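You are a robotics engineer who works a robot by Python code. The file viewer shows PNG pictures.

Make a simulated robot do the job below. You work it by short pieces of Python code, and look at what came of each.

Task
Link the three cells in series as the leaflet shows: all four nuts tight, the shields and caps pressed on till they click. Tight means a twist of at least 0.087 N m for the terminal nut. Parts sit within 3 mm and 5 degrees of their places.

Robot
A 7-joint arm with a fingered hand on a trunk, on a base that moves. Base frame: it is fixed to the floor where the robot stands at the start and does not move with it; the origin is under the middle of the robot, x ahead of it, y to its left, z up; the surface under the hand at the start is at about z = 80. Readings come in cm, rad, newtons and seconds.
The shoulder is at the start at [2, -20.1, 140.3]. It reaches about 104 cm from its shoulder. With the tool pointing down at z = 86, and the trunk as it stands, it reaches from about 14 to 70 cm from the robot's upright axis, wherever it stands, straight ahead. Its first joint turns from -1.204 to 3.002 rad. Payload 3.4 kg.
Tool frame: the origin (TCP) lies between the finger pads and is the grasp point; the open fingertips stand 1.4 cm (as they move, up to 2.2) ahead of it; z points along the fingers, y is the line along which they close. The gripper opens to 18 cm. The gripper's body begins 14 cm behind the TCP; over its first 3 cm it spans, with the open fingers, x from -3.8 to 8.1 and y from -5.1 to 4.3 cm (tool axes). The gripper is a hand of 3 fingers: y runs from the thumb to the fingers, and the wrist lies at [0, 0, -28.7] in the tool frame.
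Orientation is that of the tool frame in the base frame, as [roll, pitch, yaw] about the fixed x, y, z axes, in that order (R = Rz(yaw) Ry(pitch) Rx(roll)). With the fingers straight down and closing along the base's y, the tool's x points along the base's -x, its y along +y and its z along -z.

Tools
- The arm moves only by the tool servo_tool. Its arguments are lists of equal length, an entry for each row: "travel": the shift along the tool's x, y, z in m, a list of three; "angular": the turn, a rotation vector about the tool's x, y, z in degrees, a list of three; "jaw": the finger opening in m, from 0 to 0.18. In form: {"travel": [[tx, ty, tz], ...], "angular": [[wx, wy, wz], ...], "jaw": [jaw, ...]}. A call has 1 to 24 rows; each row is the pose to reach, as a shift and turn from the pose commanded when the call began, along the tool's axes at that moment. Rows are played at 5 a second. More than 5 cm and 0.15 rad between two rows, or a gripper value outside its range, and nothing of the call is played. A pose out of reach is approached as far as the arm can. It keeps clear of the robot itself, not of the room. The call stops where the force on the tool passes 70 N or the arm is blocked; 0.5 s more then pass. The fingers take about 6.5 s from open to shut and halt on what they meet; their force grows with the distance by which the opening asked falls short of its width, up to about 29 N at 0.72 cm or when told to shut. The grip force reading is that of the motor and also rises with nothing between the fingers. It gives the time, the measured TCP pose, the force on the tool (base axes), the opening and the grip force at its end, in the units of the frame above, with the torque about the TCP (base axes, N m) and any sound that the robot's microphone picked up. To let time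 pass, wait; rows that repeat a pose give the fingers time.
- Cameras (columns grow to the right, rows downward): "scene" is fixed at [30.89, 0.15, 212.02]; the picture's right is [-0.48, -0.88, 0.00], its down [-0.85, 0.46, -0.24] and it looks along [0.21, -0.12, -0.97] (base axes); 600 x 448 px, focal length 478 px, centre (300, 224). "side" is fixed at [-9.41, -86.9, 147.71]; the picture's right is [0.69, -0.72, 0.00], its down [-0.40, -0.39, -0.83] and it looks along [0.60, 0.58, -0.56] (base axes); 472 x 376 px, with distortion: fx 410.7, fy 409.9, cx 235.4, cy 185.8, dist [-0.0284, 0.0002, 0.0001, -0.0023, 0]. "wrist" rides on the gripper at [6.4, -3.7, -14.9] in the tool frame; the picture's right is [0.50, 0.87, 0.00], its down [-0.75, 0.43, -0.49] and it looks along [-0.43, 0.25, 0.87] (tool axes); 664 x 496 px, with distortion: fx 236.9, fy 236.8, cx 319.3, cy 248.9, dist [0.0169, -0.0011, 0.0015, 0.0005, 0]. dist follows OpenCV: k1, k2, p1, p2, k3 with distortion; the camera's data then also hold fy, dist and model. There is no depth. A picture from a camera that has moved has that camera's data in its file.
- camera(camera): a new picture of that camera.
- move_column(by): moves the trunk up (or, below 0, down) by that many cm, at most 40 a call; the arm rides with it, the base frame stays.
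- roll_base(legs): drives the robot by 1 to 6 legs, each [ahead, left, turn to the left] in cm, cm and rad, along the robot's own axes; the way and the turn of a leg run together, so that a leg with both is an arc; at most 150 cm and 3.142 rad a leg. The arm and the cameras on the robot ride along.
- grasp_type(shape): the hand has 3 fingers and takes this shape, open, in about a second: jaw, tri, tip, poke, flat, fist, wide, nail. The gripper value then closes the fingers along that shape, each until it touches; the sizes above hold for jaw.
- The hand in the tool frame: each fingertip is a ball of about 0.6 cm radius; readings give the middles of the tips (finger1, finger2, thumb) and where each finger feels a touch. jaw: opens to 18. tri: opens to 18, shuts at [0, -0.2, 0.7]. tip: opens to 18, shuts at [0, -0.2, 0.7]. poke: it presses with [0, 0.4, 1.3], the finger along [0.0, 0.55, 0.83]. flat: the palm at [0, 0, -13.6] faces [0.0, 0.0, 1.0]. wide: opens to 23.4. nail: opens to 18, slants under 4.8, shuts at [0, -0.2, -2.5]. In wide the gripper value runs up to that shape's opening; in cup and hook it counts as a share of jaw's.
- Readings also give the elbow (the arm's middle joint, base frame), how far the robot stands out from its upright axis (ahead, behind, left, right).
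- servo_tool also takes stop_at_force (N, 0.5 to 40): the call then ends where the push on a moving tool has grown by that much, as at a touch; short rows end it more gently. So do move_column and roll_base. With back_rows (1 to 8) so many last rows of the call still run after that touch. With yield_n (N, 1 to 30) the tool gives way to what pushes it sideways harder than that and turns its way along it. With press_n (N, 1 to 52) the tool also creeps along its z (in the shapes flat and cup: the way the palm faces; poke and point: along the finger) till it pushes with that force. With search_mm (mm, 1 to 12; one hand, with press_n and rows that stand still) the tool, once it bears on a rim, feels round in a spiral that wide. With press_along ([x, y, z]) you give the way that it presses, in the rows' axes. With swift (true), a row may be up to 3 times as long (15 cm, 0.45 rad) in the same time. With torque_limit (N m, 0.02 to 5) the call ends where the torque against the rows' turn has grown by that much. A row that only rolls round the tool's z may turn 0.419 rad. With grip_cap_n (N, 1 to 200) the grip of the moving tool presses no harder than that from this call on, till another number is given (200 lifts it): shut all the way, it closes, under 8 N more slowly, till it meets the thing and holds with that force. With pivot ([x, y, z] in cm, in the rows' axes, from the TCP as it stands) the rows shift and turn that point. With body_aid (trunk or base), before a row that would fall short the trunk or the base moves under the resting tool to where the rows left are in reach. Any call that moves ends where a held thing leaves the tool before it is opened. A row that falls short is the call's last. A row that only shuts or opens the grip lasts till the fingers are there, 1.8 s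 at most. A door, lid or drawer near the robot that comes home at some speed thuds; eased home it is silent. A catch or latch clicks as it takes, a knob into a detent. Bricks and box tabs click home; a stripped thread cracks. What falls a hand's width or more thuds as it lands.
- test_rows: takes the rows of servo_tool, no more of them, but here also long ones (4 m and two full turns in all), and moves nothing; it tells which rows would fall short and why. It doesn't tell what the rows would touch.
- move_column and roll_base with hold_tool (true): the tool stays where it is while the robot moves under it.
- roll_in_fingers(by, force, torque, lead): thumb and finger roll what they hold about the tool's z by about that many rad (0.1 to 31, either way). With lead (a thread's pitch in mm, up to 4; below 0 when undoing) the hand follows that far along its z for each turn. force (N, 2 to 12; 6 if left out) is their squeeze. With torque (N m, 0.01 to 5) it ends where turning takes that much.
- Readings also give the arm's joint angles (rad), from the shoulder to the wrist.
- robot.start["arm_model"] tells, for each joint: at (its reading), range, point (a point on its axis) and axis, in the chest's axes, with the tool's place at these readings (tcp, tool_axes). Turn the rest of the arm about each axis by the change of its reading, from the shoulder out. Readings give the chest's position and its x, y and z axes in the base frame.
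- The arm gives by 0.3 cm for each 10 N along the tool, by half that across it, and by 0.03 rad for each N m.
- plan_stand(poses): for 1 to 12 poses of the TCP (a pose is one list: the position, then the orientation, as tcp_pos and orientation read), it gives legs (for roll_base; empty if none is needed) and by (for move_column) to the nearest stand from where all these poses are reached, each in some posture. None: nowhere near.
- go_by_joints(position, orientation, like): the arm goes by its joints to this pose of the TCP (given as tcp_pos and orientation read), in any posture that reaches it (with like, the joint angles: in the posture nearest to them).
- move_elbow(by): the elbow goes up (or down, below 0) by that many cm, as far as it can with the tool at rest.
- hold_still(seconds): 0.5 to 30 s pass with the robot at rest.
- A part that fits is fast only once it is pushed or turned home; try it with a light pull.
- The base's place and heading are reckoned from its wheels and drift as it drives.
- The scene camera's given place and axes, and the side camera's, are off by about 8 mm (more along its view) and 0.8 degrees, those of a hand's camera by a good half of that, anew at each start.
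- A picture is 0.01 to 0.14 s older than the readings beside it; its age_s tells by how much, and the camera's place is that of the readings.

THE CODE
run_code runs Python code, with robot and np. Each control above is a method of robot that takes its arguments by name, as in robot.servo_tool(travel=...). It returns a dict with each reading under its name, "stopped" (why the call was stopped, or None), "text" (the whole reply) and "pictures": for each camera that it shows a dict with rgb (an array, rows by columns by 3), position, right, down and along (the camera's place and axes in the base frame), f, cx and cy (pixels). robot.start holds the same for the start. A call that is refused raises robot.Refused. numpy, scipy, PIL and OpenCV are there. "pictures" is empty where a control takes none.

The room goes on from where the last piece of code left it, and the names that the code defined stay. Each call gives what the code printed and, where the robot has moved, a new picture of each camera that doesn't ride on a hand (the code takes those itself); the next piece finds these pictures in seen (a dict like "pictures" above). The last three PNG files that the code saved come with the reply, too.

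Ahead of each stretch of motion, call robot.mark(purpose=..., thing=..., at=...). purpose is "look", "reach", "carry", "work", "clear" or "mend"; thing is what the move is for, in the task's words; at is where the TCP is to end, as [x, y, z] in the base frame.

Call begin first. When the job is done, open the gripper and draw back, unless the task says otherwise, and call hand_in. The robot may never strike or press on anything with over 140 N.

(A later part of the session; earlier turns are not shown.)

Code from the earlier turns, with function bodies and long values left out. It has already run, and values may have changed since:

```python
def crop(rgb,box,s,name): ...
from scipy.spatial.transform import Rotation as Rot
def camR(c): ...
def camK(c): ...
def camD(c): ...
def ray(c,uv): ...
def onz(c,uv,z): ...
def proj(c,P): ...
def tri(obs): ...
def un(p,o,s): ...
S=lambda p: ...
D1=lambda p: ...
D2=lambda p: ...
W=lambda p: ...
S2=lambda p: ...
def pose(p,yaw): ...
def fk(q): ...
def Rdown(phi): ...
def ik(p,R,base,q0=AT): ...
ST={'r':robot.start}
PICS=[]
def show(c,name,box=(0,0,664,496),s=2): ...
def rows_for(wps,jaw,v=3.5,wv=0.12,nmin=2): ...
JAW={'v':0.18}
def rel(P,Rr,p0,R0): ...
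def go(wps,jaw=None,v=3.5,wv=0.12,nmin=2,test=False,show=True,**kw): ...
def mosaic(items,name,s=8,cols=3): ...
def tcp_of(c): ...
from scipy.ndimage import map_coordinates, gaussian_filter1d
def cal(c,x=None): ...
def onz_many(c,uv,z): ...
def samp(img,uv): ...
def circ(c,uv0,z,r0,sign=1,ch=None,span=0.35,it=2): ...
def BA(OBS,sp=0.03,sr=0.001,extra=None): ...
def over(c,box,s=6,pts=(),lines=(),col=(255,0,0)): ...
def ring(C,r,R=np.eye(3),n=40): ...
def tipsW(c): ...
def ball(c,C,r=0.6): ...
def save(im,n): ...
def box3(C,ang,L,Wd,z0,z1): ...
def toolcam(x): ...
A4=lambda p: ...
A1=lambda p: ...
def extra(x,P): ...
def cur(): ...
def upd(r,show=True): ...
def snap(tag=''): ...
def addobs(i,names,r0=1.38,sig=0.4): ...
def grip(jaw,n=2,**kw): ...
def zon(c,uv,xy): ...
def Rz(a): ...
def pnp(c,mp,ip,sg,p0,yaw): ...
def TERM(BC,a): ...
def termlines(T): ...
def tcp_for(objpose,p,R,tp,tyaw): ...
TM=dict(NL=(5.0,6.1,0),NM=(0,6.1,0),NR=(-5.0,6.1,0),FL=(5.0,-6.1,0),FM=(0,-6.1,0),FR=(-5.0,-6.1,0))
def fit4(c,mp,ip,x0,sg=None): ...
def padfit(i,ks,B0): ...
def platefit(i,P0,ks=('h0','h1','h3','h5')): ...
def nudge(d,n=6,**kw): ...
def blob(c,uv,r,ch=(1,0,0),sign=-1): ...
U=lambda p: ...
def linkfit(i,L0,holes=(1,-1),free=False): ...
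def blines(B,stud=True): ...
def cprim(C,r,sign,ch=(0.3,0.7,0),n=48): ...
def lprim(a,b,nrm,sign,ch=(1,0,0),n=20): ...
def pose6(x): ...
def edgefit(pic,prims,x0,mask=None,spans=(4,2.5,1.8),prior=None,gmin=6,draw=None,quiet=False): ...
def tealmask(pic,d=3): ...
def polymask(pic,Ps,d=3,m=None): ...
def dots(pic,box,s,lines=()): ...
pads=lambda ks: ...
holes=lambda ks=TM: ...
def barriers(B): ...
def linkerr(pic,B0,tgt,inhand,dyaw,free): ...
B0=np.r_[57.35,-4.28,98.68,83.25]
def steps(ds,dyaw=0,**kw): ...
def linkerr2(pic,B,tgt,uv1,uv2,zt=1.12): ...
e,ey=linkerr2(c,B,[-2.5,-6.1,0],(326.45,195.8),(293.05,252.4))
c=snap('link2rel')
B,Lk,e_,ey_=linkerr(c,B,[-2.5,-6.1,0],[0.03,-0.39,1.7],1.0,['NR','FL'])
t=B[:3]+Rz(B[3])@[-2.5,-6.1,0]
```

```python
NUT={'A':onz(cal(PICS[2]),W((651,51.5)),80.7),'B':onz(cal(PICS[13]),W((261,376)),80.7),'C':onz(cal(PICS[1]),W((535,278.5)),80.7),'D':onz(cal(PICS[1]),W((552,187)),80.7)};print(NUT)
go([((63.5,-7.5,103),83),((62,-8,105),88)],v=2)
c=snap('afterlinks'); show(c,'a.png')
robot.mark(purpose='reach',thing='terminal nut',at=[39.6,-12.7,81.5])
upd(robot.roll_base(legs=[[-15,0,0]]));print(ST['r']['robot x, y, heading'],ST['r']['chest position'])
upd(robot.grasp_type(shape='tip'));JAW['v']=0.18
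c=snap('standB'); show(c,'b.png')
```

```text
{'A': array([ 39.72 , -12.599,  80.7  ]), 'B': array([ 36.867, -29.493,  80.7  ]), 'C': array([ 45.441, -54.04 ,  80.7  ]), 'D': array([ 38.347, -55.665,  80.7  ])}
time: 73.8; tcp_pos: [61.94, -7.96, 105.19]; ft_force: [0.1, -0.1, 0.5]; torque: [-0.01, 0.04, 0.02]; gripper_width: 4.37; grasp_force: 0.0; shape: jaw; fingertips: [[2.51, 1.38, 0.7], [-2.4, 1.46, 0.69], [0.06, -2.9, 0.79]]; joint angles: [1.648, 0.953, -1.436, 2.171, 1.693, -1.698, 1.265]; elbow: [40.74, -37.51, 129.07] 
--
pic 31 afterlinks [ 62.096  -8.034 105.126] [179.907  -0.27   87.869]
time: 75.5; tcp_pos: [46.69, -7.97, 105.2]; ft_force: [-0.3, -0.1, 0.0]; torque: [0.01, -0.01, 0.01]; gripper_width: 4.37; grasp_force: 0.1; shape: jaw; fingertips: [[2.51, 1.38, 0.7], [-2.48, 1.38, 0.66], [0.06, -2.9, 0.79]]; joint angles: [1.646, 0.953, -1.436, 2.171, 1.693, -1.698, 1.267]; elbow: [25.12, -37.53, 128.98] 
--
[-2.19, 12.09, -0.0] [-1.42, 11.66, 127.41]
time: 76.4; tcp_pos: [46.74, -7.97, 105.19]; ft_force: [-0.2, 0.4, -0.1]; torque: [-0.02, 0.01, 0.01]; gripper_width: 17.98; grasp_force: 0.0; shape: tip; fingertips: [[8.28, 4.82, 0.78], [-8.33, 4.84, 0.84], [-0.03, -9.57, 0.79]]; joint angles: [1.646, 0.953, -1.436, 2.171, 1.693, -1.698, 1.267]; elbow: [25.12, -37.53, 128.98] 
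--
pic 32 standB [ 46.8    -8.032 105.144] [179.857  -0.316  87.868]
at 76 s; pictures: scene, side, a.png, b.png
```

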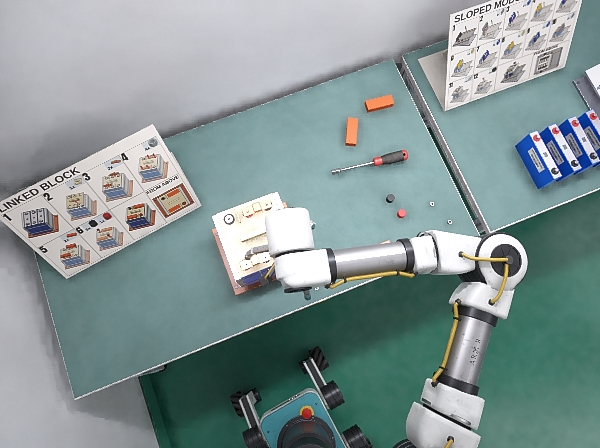

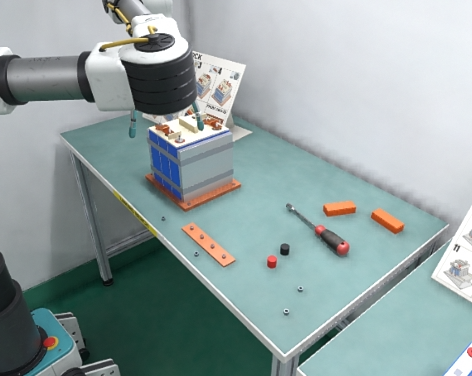

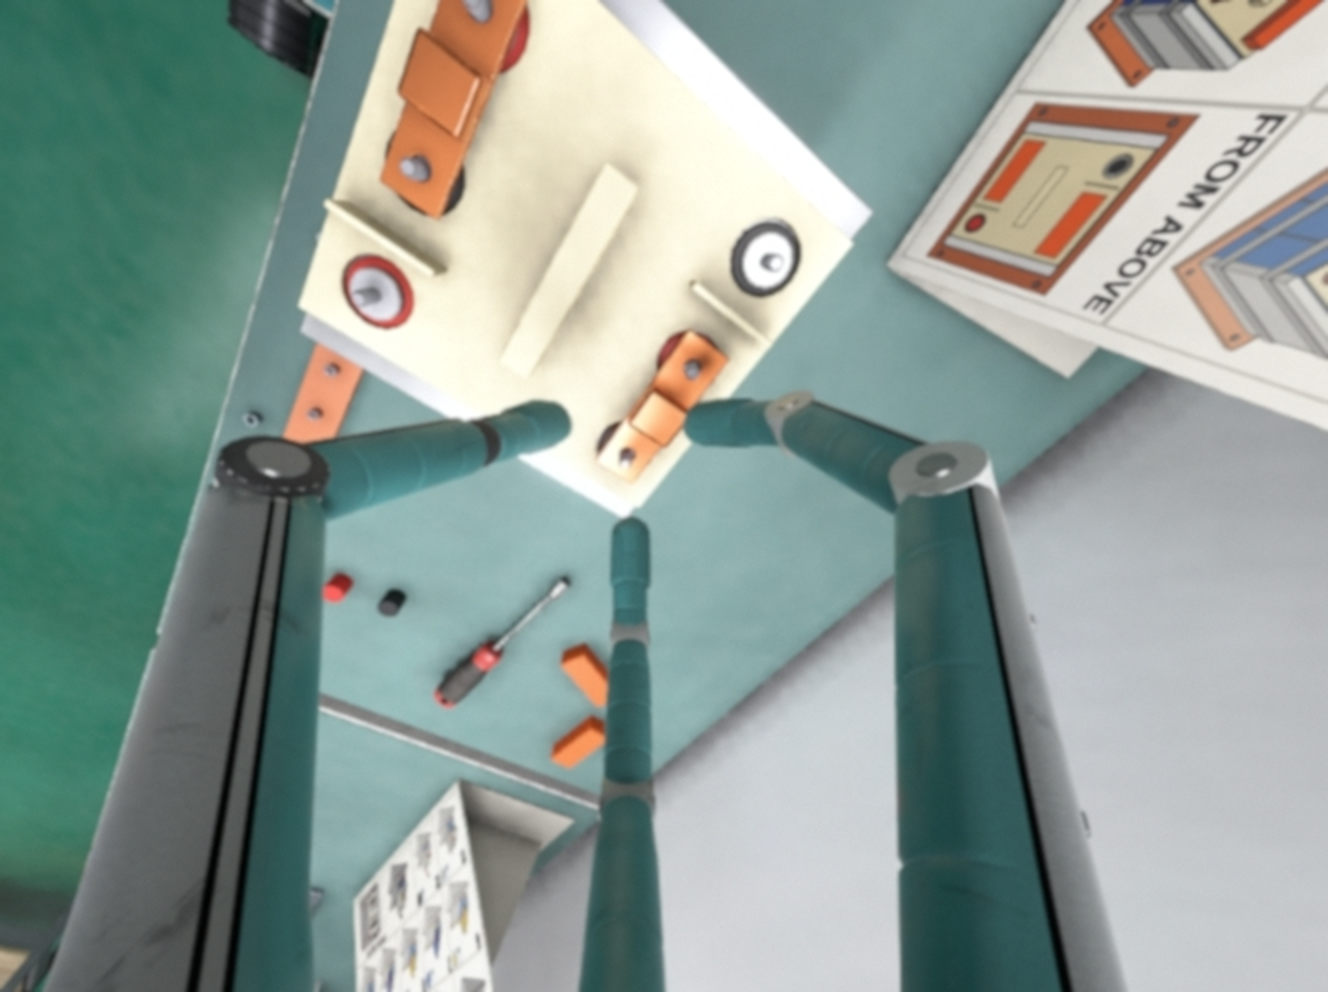

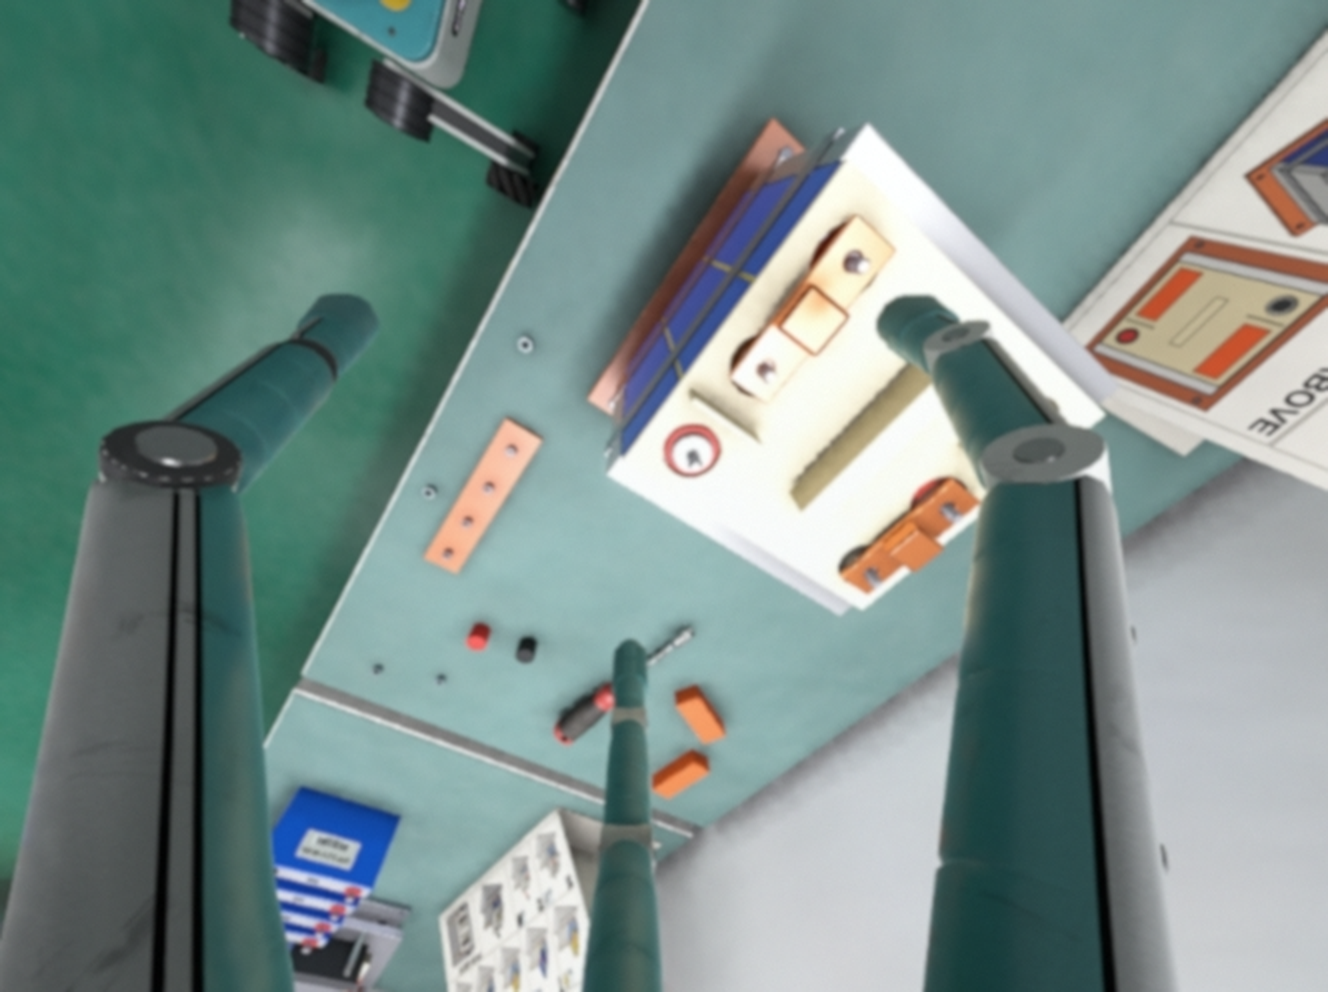

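```python
c=PICS[32]
nA=onz(cal(c),W((525,344.5)),80.7);nB=onz(cal(c),W((429,492.5)),80.7);print(nA-NUT['A'],nB-NUT['B'])
def linkmasks(B):
    out=[]
    for t in ([2.5,6.1,0],[-2.5,-6.1,0]):
        t=B[:3]+Rz(B[3])@t;out+=[box3(t,B[3],7.5,2.3,t[2],t[2]+0.3),box3(t,B[3],1.8,2.3,t[2],t[2]+1.15)]
    return out
def blockfit(pic,B0,extra_masks=(),prior=[1,1,0.3,0.3],spans=(4,2.5,1.8),free=('NR','FL')):
    B=B0
    for sp in (spans,(2,1.8)):
        m=polymask(pic,barriers(B)+linkmasks(B)+list(extra_masks),1,tealmask(pic))
        B=edgefit(pic,holes()+pads(free),B,m,prior=prior,spans=sp,quiet=sp is spans)
    return B
B=blockfit(c,B0+np.r_[(nA-NUT['A'])[:2],0,0])
save(dots(c,(300,60,560,320),4,blines(B)),'b.png')
go([((40.5,-12.3,103),96),((nA[0],nA[1],97),100),((nA[0],nA[1],84.5),100)],v=1.3,jaw=0.025)
c=snap('nutA1'); show(c,'a.png')
```

```text
[-0.048 -0.006  0.   ] [-0.137  0.176  0.   ]
edgefit [57.157 -4.278 98.755 83.254] n 137 med 0.11
time: 81.6; tcp_pos: [39.42, -12.57, 84.51]; ft_force: [-0.8, -1.5, -1.1]; torque: [-0.01, 0.04, -0.04]; gripper_width: 2.55; grasp_force: 0.1; shape: tip; fingertips: [[1.61, 0.92, 0.71], [-1.65, 0.86, 0.71], [0.04, -1.87, 0.65]]; joint angles: [1.26, 1.134, -1.649, 2.321, 1.203, -1.401, 1.051]; elbow: [18.42, -41.01, 121.06] 
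--
pic 33 nutA1 [ 39.449 -12.555  84.632] [-179.825    0.122   99.929]
at 82 s; pictures: scene, side, b.png, a.png
```

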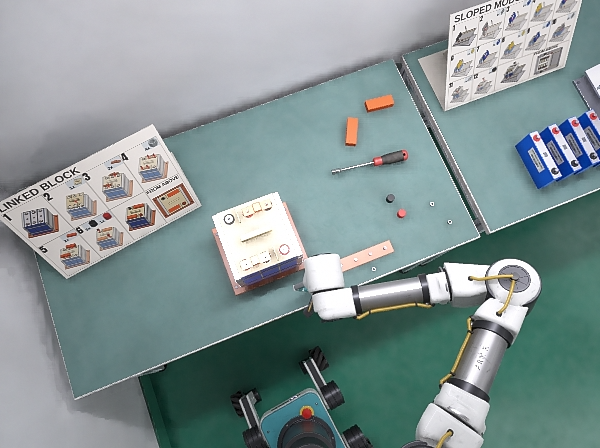

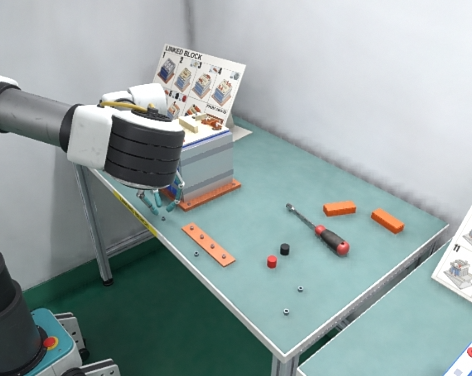

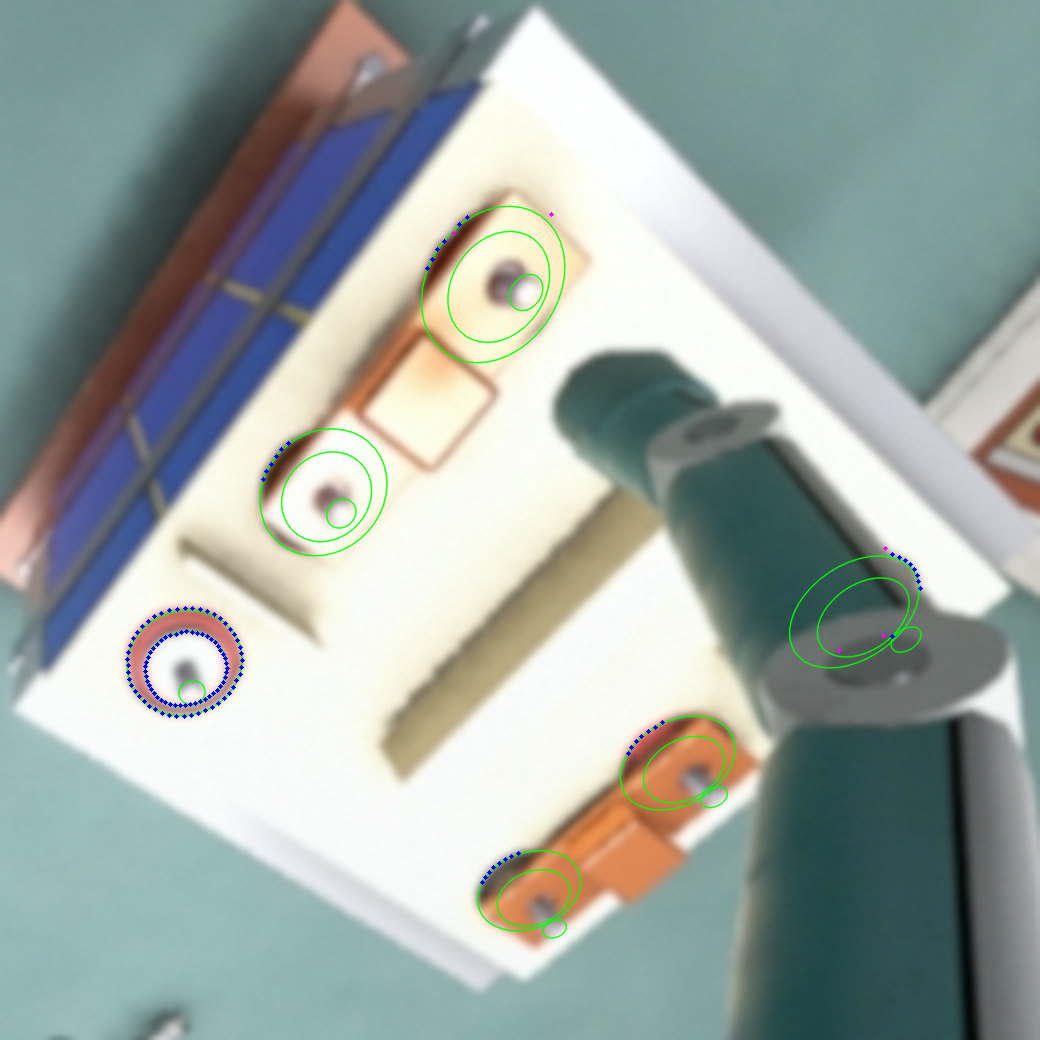

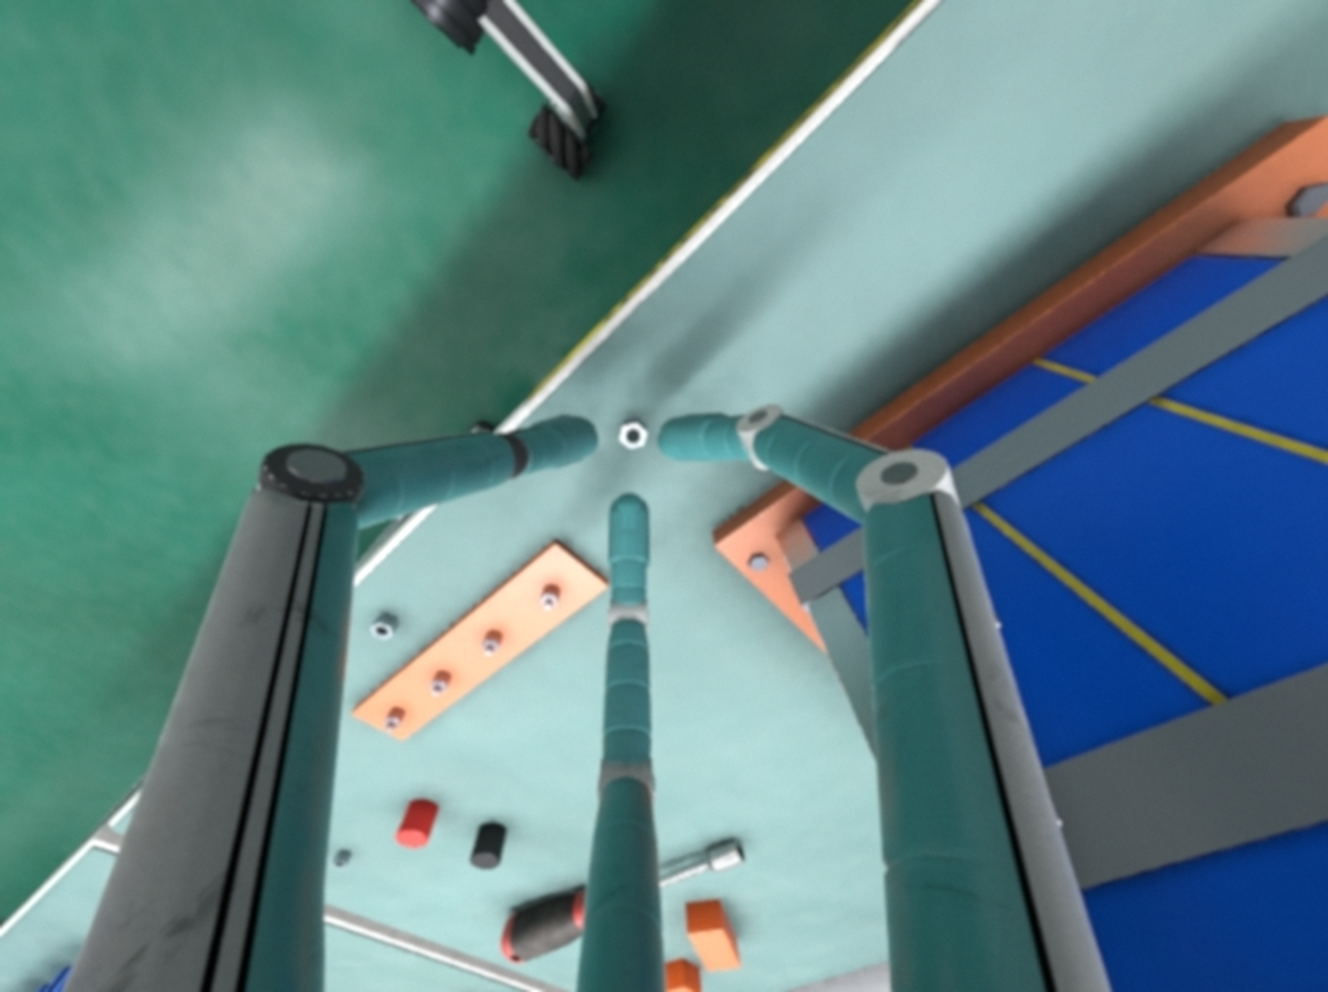

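```python
def hexprims(af=1.0,sign=-1,ch=(1,0,0)):
    out=[];Rr=af/2/np.cos(np.pi/6)
    for k in range(6):
        a=np.radians(60*k);v=lambda t:np.array([np.cos(t),np.sin(t),0])
        out.append(lprim(Rr*v(a-np.pi/6),Rr*v(a+np.pi/6),v(a),sign,ch,8))
    return out
def hexl(C,yaw,af=1.0): return np.array(C)+ring([0,0,0],af/2/np.cos(np.pi/6),Rz(yaw+30),6)
def nutfit(pic,uv,z,r=6):
    c=cal(pic);g=pic['rgb'][...,0].astype(float)
    o=circ(c,uv,z,0.27,1,(1,0,0),0.6,3);C=o[1]
    th=np.radians(np.arange(0,360,5));rr=np.linspace(0.38,0.8,43)
    uvs=proj(c,(C+np.c_[np.cos(th),np.sin(th),0*th][:,None]*rr[None,:,None]).reshape(-1,3)).reshape(72,43,2)
    I=samp(g,uvs);e=rr[(-gaussian_filter1d(I,3,axis=1,order=1)).argmax(1)]
    h=(I[:,(rr>0.48)&(rr<0.6)].mean(1)*np.exp(6j*th)).mean();fl=(np.degrees(np.angle(h))/6+30)%60
    print('nut',C,'hole r',o[2].round(3),'outer',np.median(e).round(3),'flat normal',fl.round(1),'strength',abs(h).round(1),'tool',pic['R'].T@(C-pic['p']));return C,fl
c=PICS[33];C,fl=nutfit(c,W((633,436)),80.7)
print(tri([(cal(PICS[32]),W((429,492.5))),(cal(c),W((382,631)))]),tri([(cal(PICS[32]),W((525,344.5))),(cal(c),proj(cal(c),C)[0])]))
Cb=onz(cal(c),W((382,631)),80.75)
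save(np.hstack([over(c,(296,198,336,238),16,(),[hexl(C,fl)]),over(c,(172,293,212,333),16,(),[ring(Cb,0.55),ring(Cb-[0,0,0.65],0.55)]),over(c,(172,293,212,333),16)]),'a.png')
```

```text
nut [ 39.718 -12.637  80.7  ] hole r 0.267 outer 0.57 flat normal 26.9 strength 5.8 tool [-0.119  0.263  3.932]
(array([ 36.693, -29.174,  81.001]), [0.1, 0.1]) (array([ 39.684, -12.581,  80.833]), [0.01, 0.01])
at 82 s; pictures: a.png
```

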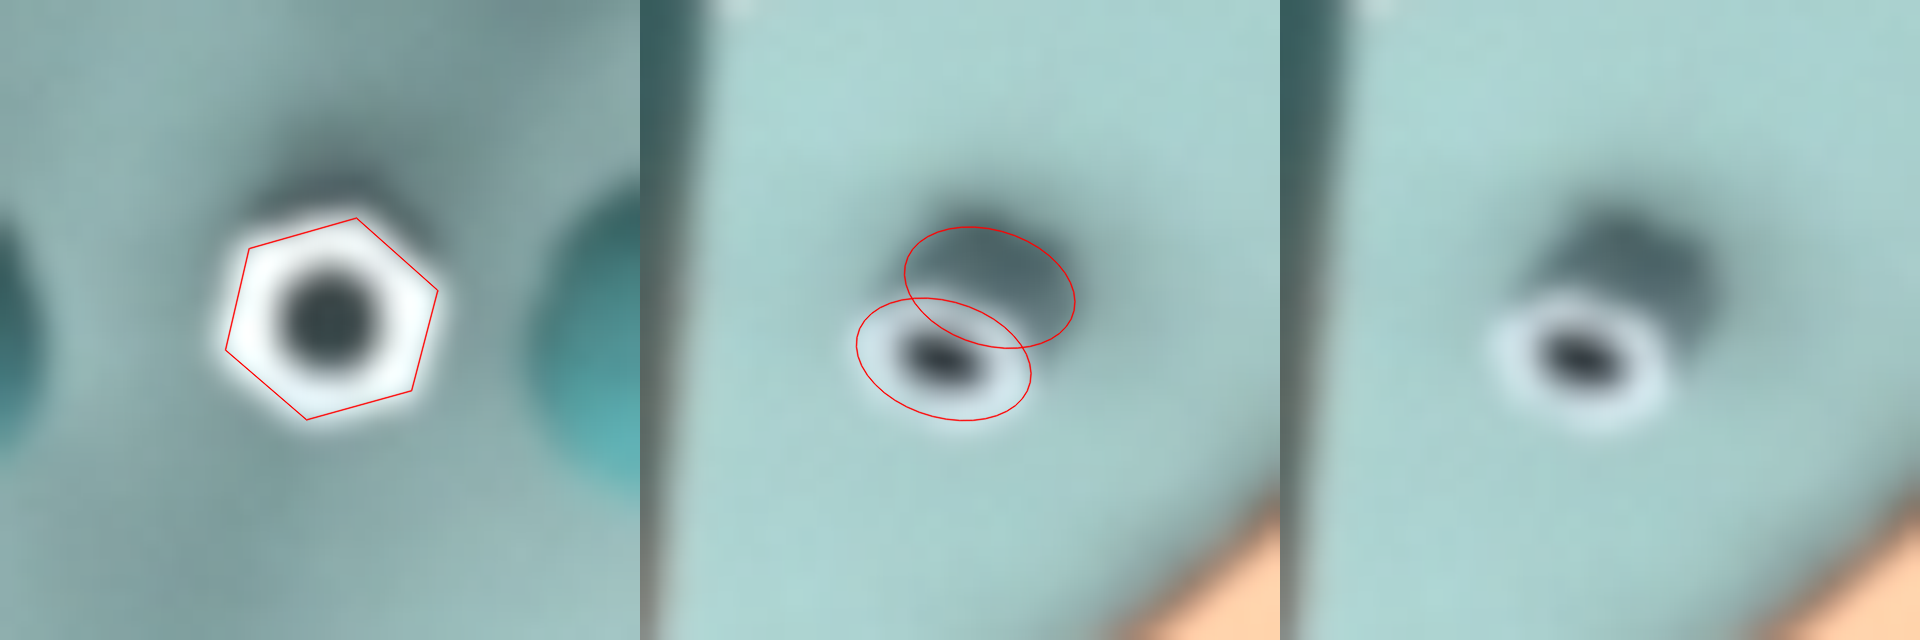

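```python
C,fl=nutfit(c,W((633,436)),80.87)
def descend(xy,phi,zs,frac=None,**kw):
    p0,R0=cur();R1=Rdown(phi);rv=Rot.from_matrix(R0.T@R1).as_rotvec();n=len(zs)
    fr=frac or [min(1,(i+1)/3) for i in range(n)]
    t=[(R0.T@np.r_[(np.array(xy[:2])-p0[:2])*f,z-p0[2]]/100).tolist() for f,z in zip(fr,zs)]
    return upd(robot.servo_tool(travel=t,angular=[np.degrees(rv*f).tolist() for f in fr],jaw=[JAW['v']]*n,**kw))
p,R=cur()
descend(p[:2]+0.8*(C[:2]-p[:2]),116.5,[84.1,83.4,82.8,82.3,81.95,81.7,81.5,81.3,81.1],stop_at_force=3)
c=snap('nutA2');C,fl=nutfit(c,proj(cal(c),C)[0],c['p'][2]-0.65);show(c,'a.png',(270,190,360,280),10)
```

```text
nut [ 39.676 -12.583  80.87 ] hole r 0.264 outer 0.56 flat normal 26.9 strength 5.9 tool [-0.058  0.231  3.762]
time: 84.1; tcp_pos: [39.75, -12.67, 81.5]; ft_force: [0.5, -0.4, 0.6]; torque: [0.0, 0.0, -0.03]; gripper_width: 2.6; grasp_force: 0.1; shape: tip; fingertips: [[1.61, 0.92, 0.71], [-1.65, 0.86, 0.71], [0.04, -1.87, 0.65]]; touch: [[1.61, 0.92, 1.44], [-1.51, 0.84, 1.42], -]; joint angles: [1.237, 1.117, -1.71, 2.274, 1.14, -1.333, 0.759]; elbow: [18.97, -40.92, 120.18]; stopped in row 9: the force on the tool changed by as much as was asked; the commanded pose now lies on the row's line, as far along as the tool got 
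--
pic 34 nutA2 [ 39.809 -12.68   81.433] [179.82   -0.077 116.484]
nut [ 39.748 -12.639  80.783] hole r 0.28 outer 0.57 flat normal 26.3 strength 8.2 tool [ 0.062 -0.039  0.65 ]
at 84 s; pictures: scene, side, a.png
```

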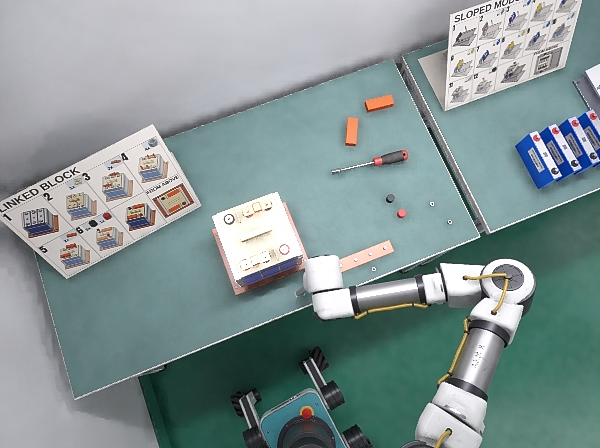

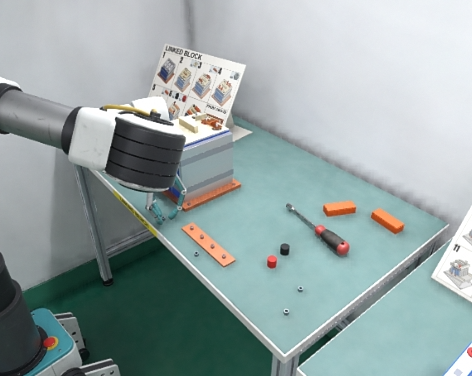

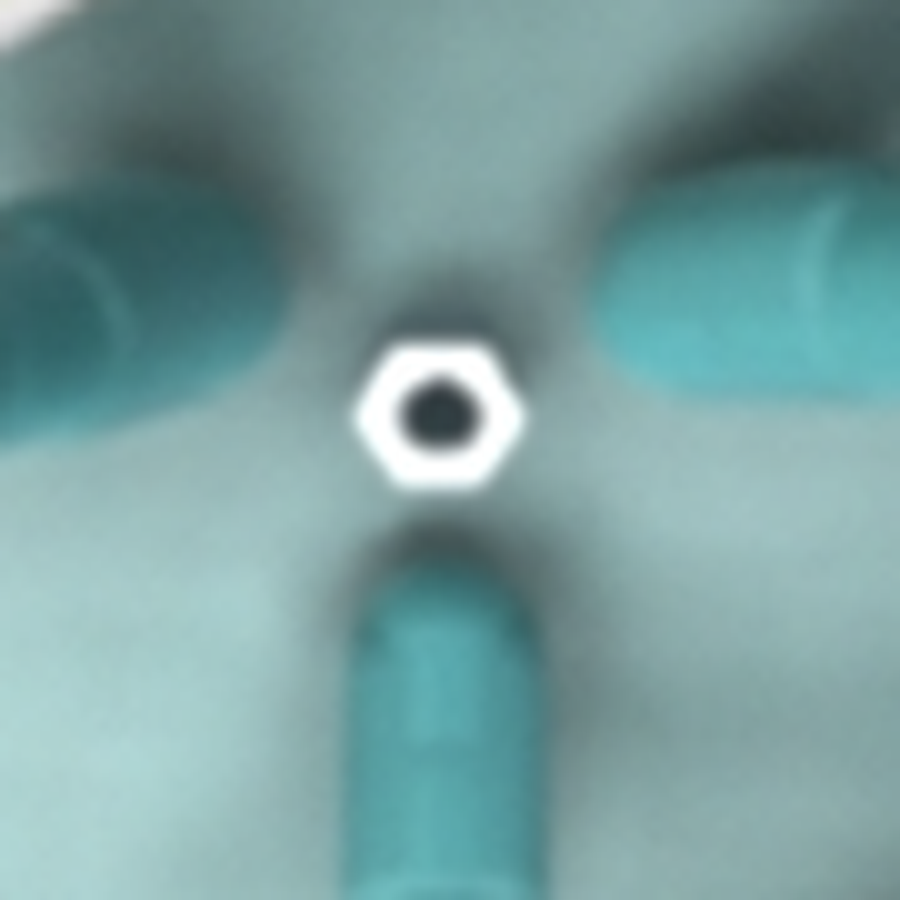

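```python
grip(0.0,4,grip_cap_n=6)
c=snap('nutA3');C,fl=nutfit(c,proj(cal(c),C)[0],c['p'][2]-0.65)
robot.mark(purpose='carry',thing='terminal nut',at=[51.7,1.4,101.3])
upd(robot.servo_tool(travel=[[0,0,-0.003],[0,0,-0.01],[0,0,-0.018],[0,0,-0.028]],angular=[[0,0,0]]*4,jaw=[0]*4))
c=snap('nutA4');C,fl=nutfit(c,(313.5,231),c['p'][2]-0.65)
mosaic([(PICS[-2],(280,200,350,270)),(PICS[-1],(280,200,350,270))],'a.png',10,2)
```

```text
time: 86.0; tcp_pos: [39.68, -12.5, 81.37]; ft_force: [-0.2, 0.7, -0.2]; mean force: [0.0, 0.16, 0.88]; torque: [-0.03, -0.01, -0.04]; gripper_width: 0.86; grasp_force: 5.4; shape: tip; fingertips: [[0.85, 0.47, 0.7], [-0.82, 0.54, 0.66], [0.0, -0.88, 0.67]]; touch: [[0.53, 0.38, 0.7], [-0.36, 0.31, 0.67], [0.07, -0.46, 0.71]]; joint angles: [1.236, 1.115, -1.71, 2.276, 1.14, -1.333, 0.763]; elbow: [18.97, -40.92, 120.18] 
--
pic 35 nutA3 [ 39.731 -12.749  81.421] [179.942  -0.027 116.546]
nut [ 39.79  -12.746  80.771] hole r 0.257 outer 0.515 flat normal 56.5 strength 3.6 tool [-0.024  0.054  0.65 ]
time: 87.3; tcp_pos: [39.53, -12.71, 84.3]; ft_force: [-0.5, 0.3, 0.2]; torque: [0.0, -0.01, 0.02]; gripper_width: 0.86; grasp_force: 6.4; shape: tip; fingertips: [[0.85, 0.47, 0.7], [-0.82, 0.54, 0.66], [0.0, -0.88, 0.67]]; touch: [[0.34, 0.27, 0.7], [-0.39, 0.27, 0.73], [0.04, -0.46, 0.64]]; joint angles: [1.274, 1.134, -1.676, 2.314, 1.196, -1.381, 0.761]; elbow: [18.52, -41.63, 121.03] 
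--
pic 36 nutA4 [ 39.637 -12.687  84.244] [179.867  -0.038 116.547]
nut [ 39.662 -12.669  83.594] hole r 0.278 outer 0.495 flat normal 56.4 strength 5.4 tool [0.004 0.029 0.65 ]
at 87 s; pictures: scene, side, a.png
```

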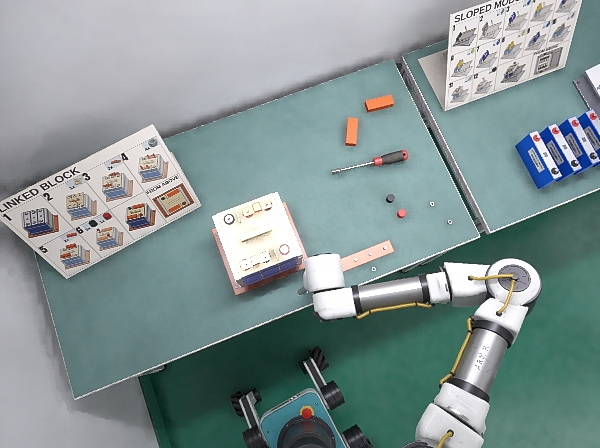

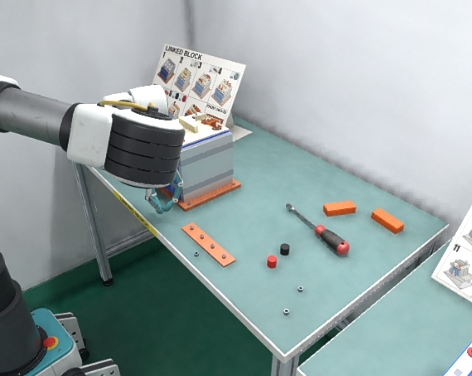

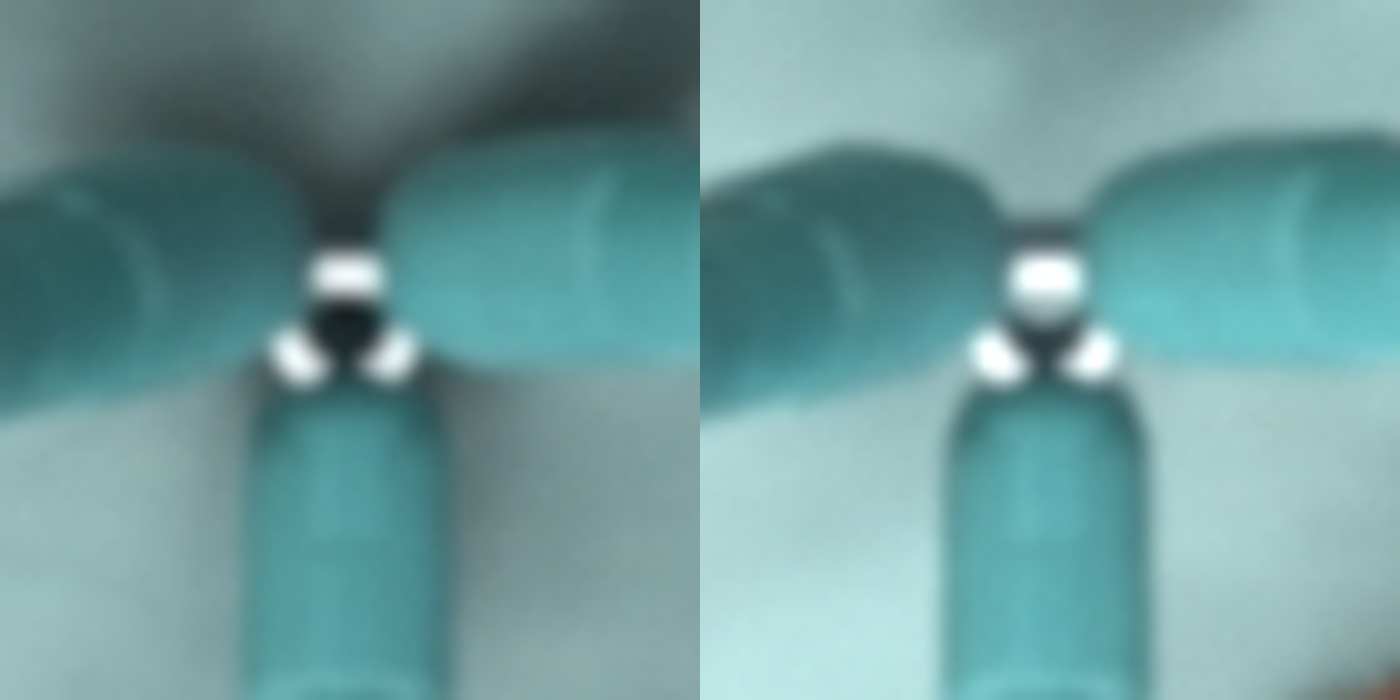

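```python
B0=np.r_[57.2,-4.28,98.72,83.25]
stud=lambda B,k:B[:3]+Rz(B[3])@np.array(TM[k])
t=stud(B0,'NL');print(t)
go([((39.8,-12,98),115),((44,-7,104),114),((t[0]-0.8,t[1]-0.8,104),113.25),((t[0],t[1],103.0),113.25)],v=3)
c=snap('nutA5');B=blockfit(c,B0)
save(dots(c,(200,130,520,370),4,blines(B)),'b.png');save(over(c,(280,185,350,255),12,(),blines(B)[12:],(0,255,0)),'a.png')
print(c['R'].T@(stud(B,'NL')+[0,0,1.3]-c['p']))
```

```text
[51.73   1.402 98.72 ]
time: 90.3; tcp_pos: [51.82, 1.36, 103.05]; ft_force: [0.6, -0.8, 0.2]; torque: [-0.03, -0.03, 0.02]; gripper_width: 0.86; grasp_force: 5.8; shape: tip; fingertips: [[0.85, 0.47, 0.7], [-0.82, 0.54, 0.66], [0.0, -0.88, 0.67]]; touch: [[0.45, 0.3, 0.74], [-0.41, 0.23, 0.68], [-0.05, -0.55, 0.6]]; joint angles: [1.611, 0.679, -1.468, 1.974, 1.625, -1.672, 0.89]; elbow: [32.12, -30.03, 128.05] 
--
pic 37 nutA5 [ 51.761   1.421 102.977] [179.961  -0.136 113.383]
edgefit [57.047 -4.196 98.607 83.156] n 141 med 0.2
[ 0.131 -0.133  3.071]
at 90 s; pictures: scene, side, b.png, a.png
```

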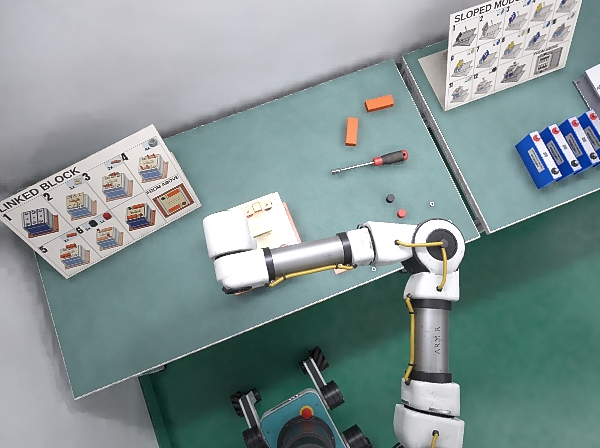

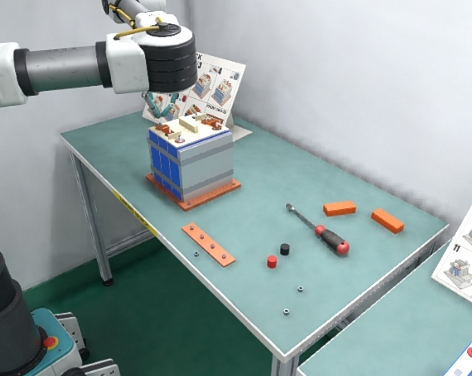

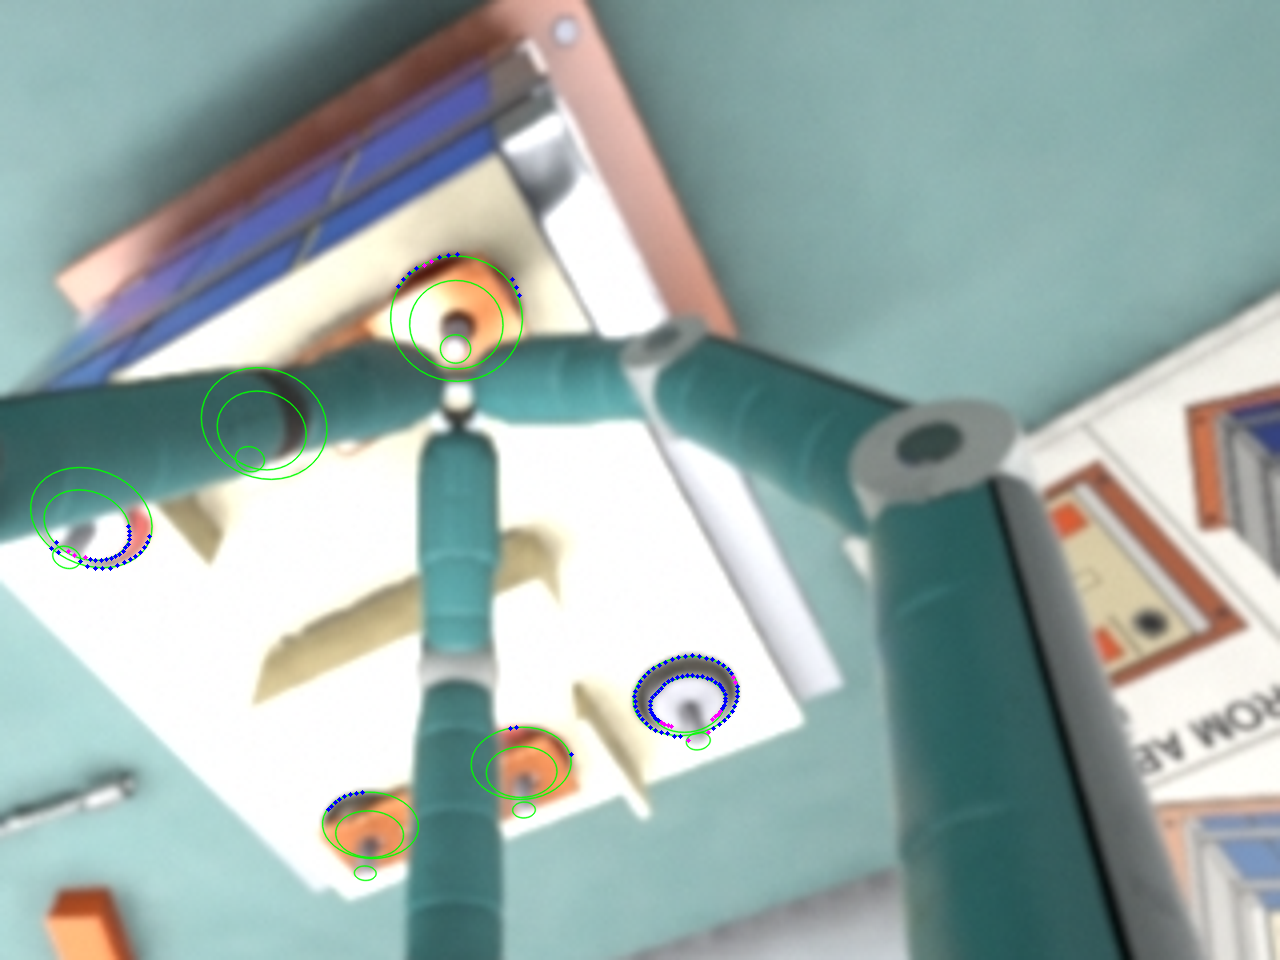

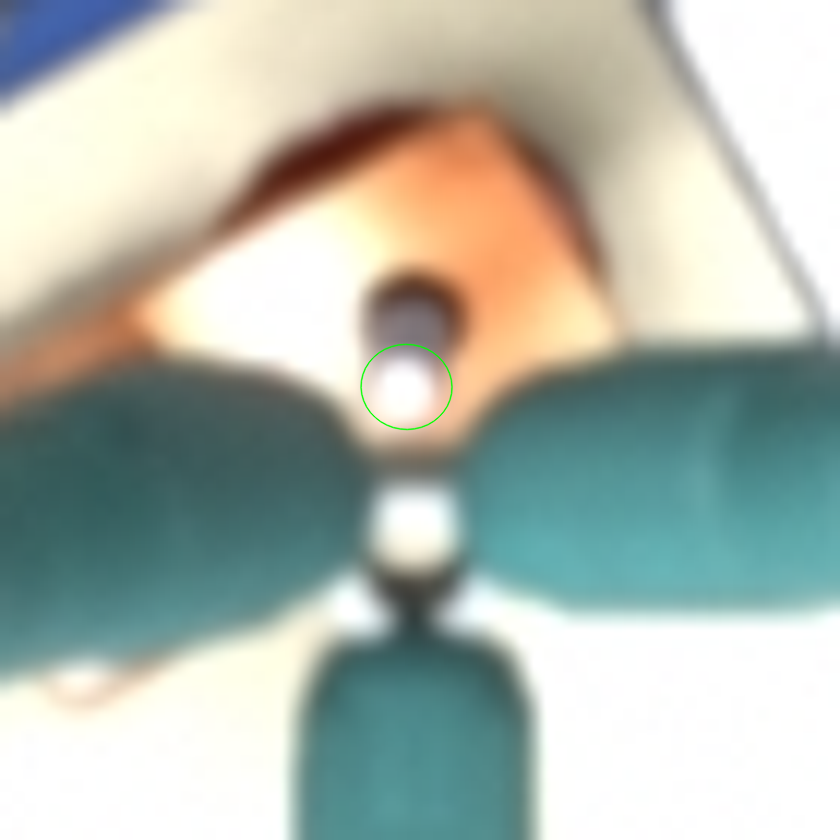

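```python
def tsteps(ds,**kw):
    return upd(robot.servo_tool(travel=[(np.array(d,float)/100).tolist() for d in ds],angular=[[0,0,0]]*len(ds),jaw=[JAW['v']]*len(ds),**kw))
def studerr(c,B,k,nut=(0,0.03)):
    B=blockfit(c,B);e=c['R'].T@(stud(B,k)+[0,0,1.3]-c['p'])-[nut[0],nut[1],0];print('stud top in tool rel nut',e)
    save(over(c,(270,180,360,270),10,(),blines(B)[6:],(0,255,0)),'a.png');return B,e
tsteps([(0.11,-0.15,z) for z in (0.4,1.0,1.4)])
c=snap('nutA6');B,e=studerr(c,B,'NL')
```

```text
time: 91.2; tcp_pos: [51.55, 1.71, 101.55]; ft_force: [-1.0, -0.2, 0.2]; torque: [-0.02, 0.01, 0.01]; gripper_width: 0.86; grasp_force: 6.0; shape: tip; fingertips: [[0.85, 0.47, 0.7], [-0.82, 0.54, 0.66], [0.0, -0.88, 0.67]]; touch: [[0.34, 0.37, 0.65], [-0.37, 0.35, 0.71], [-0.03, -0.54, 0.68]]; joint angles: [1.587, 0.682, -1.478, 1.986, 1.597, -1.653, 0.895]; elbow: [32.53, -29.64, 127.71] 
--
pic 38 nutA6 [ 51.494   1.349 101.523] [179.794  -0.095 113.492]
edgefit [56.936 -4.416 98.653 83.364] n 160 med 0.21
stud top in tool rel nut [-0.073 -0.109  1.57 ]
at 91 s; pictures: scene, side, a.png
```

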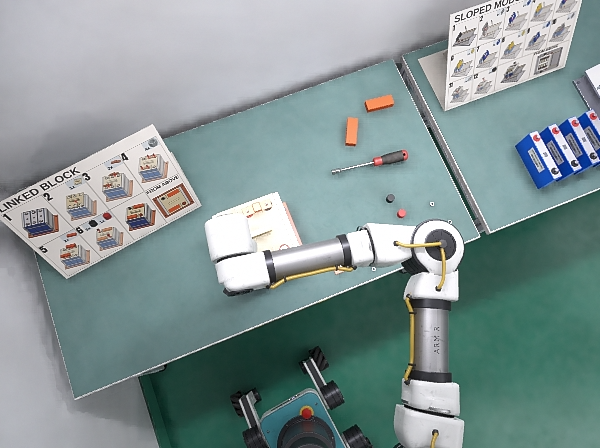

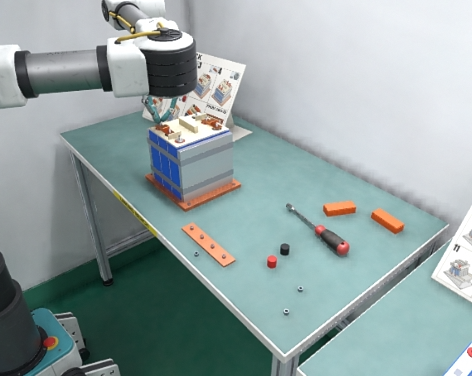

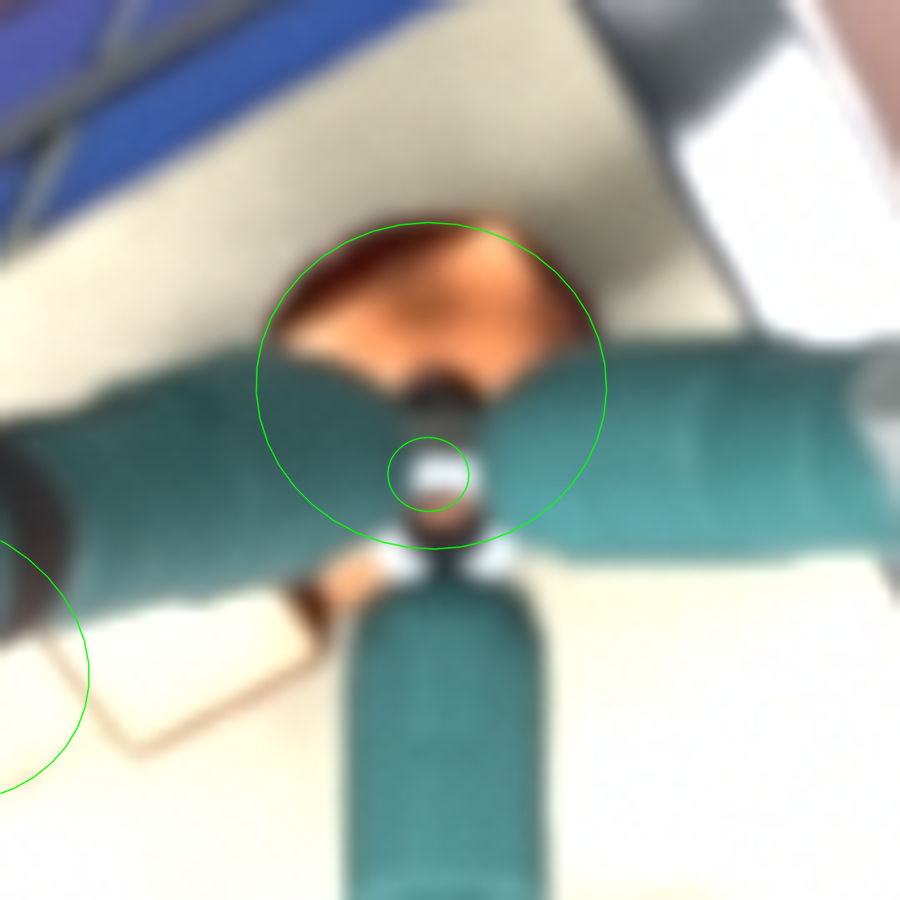

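```python
tsteps([(-0.05,-0.07,z) for z in (0.0,0.1,0.2,0.3,0.42,0.55,0.7,0.85)],stop_at_force=2)
c=snap('nutA7');B,e=studerr(c,B,'NL')
```

```text
time: 93.9; tcp_pos: [51.61, 1.47, 100.76]; ft_force: [1.2, -2.5, 0.2]; torque: [-0.01, 0.0, 0.0]; gripper_width: 0.8; grasp_force: 5.6; shape: tip; fingertips: [[0.67, 0.38, 0.64], [-0.82, 0.54, 0.66], [-0.03, -0.86, 0.69]]; touch: [[0.43, 0.22, 0.7], [-0.5, 0.29, 0.7], [-0.04, -0.56, 0.81]]; joint angles: [1.574, 0.684, -1.485, 1.988, 1.581, -1.644, 0.897]; elbow: [32.22, -29.76, 127.29]; stopped in row 8: the force on the tool changed by as much as was asked; the commanded pose now lies on the row's line, as far along as the tool got 
--
pic 39 nutA7 [ 51.61    1.473 100.814] [179.878  -0.034 113.363]
edgefit [57.025 -4.248 98.767 83.419] n 173 med 0.22
stud top in tool rel nut [-0.022 -0.119  0.747]
at 94 s; pictures: scene, side, a.png
```

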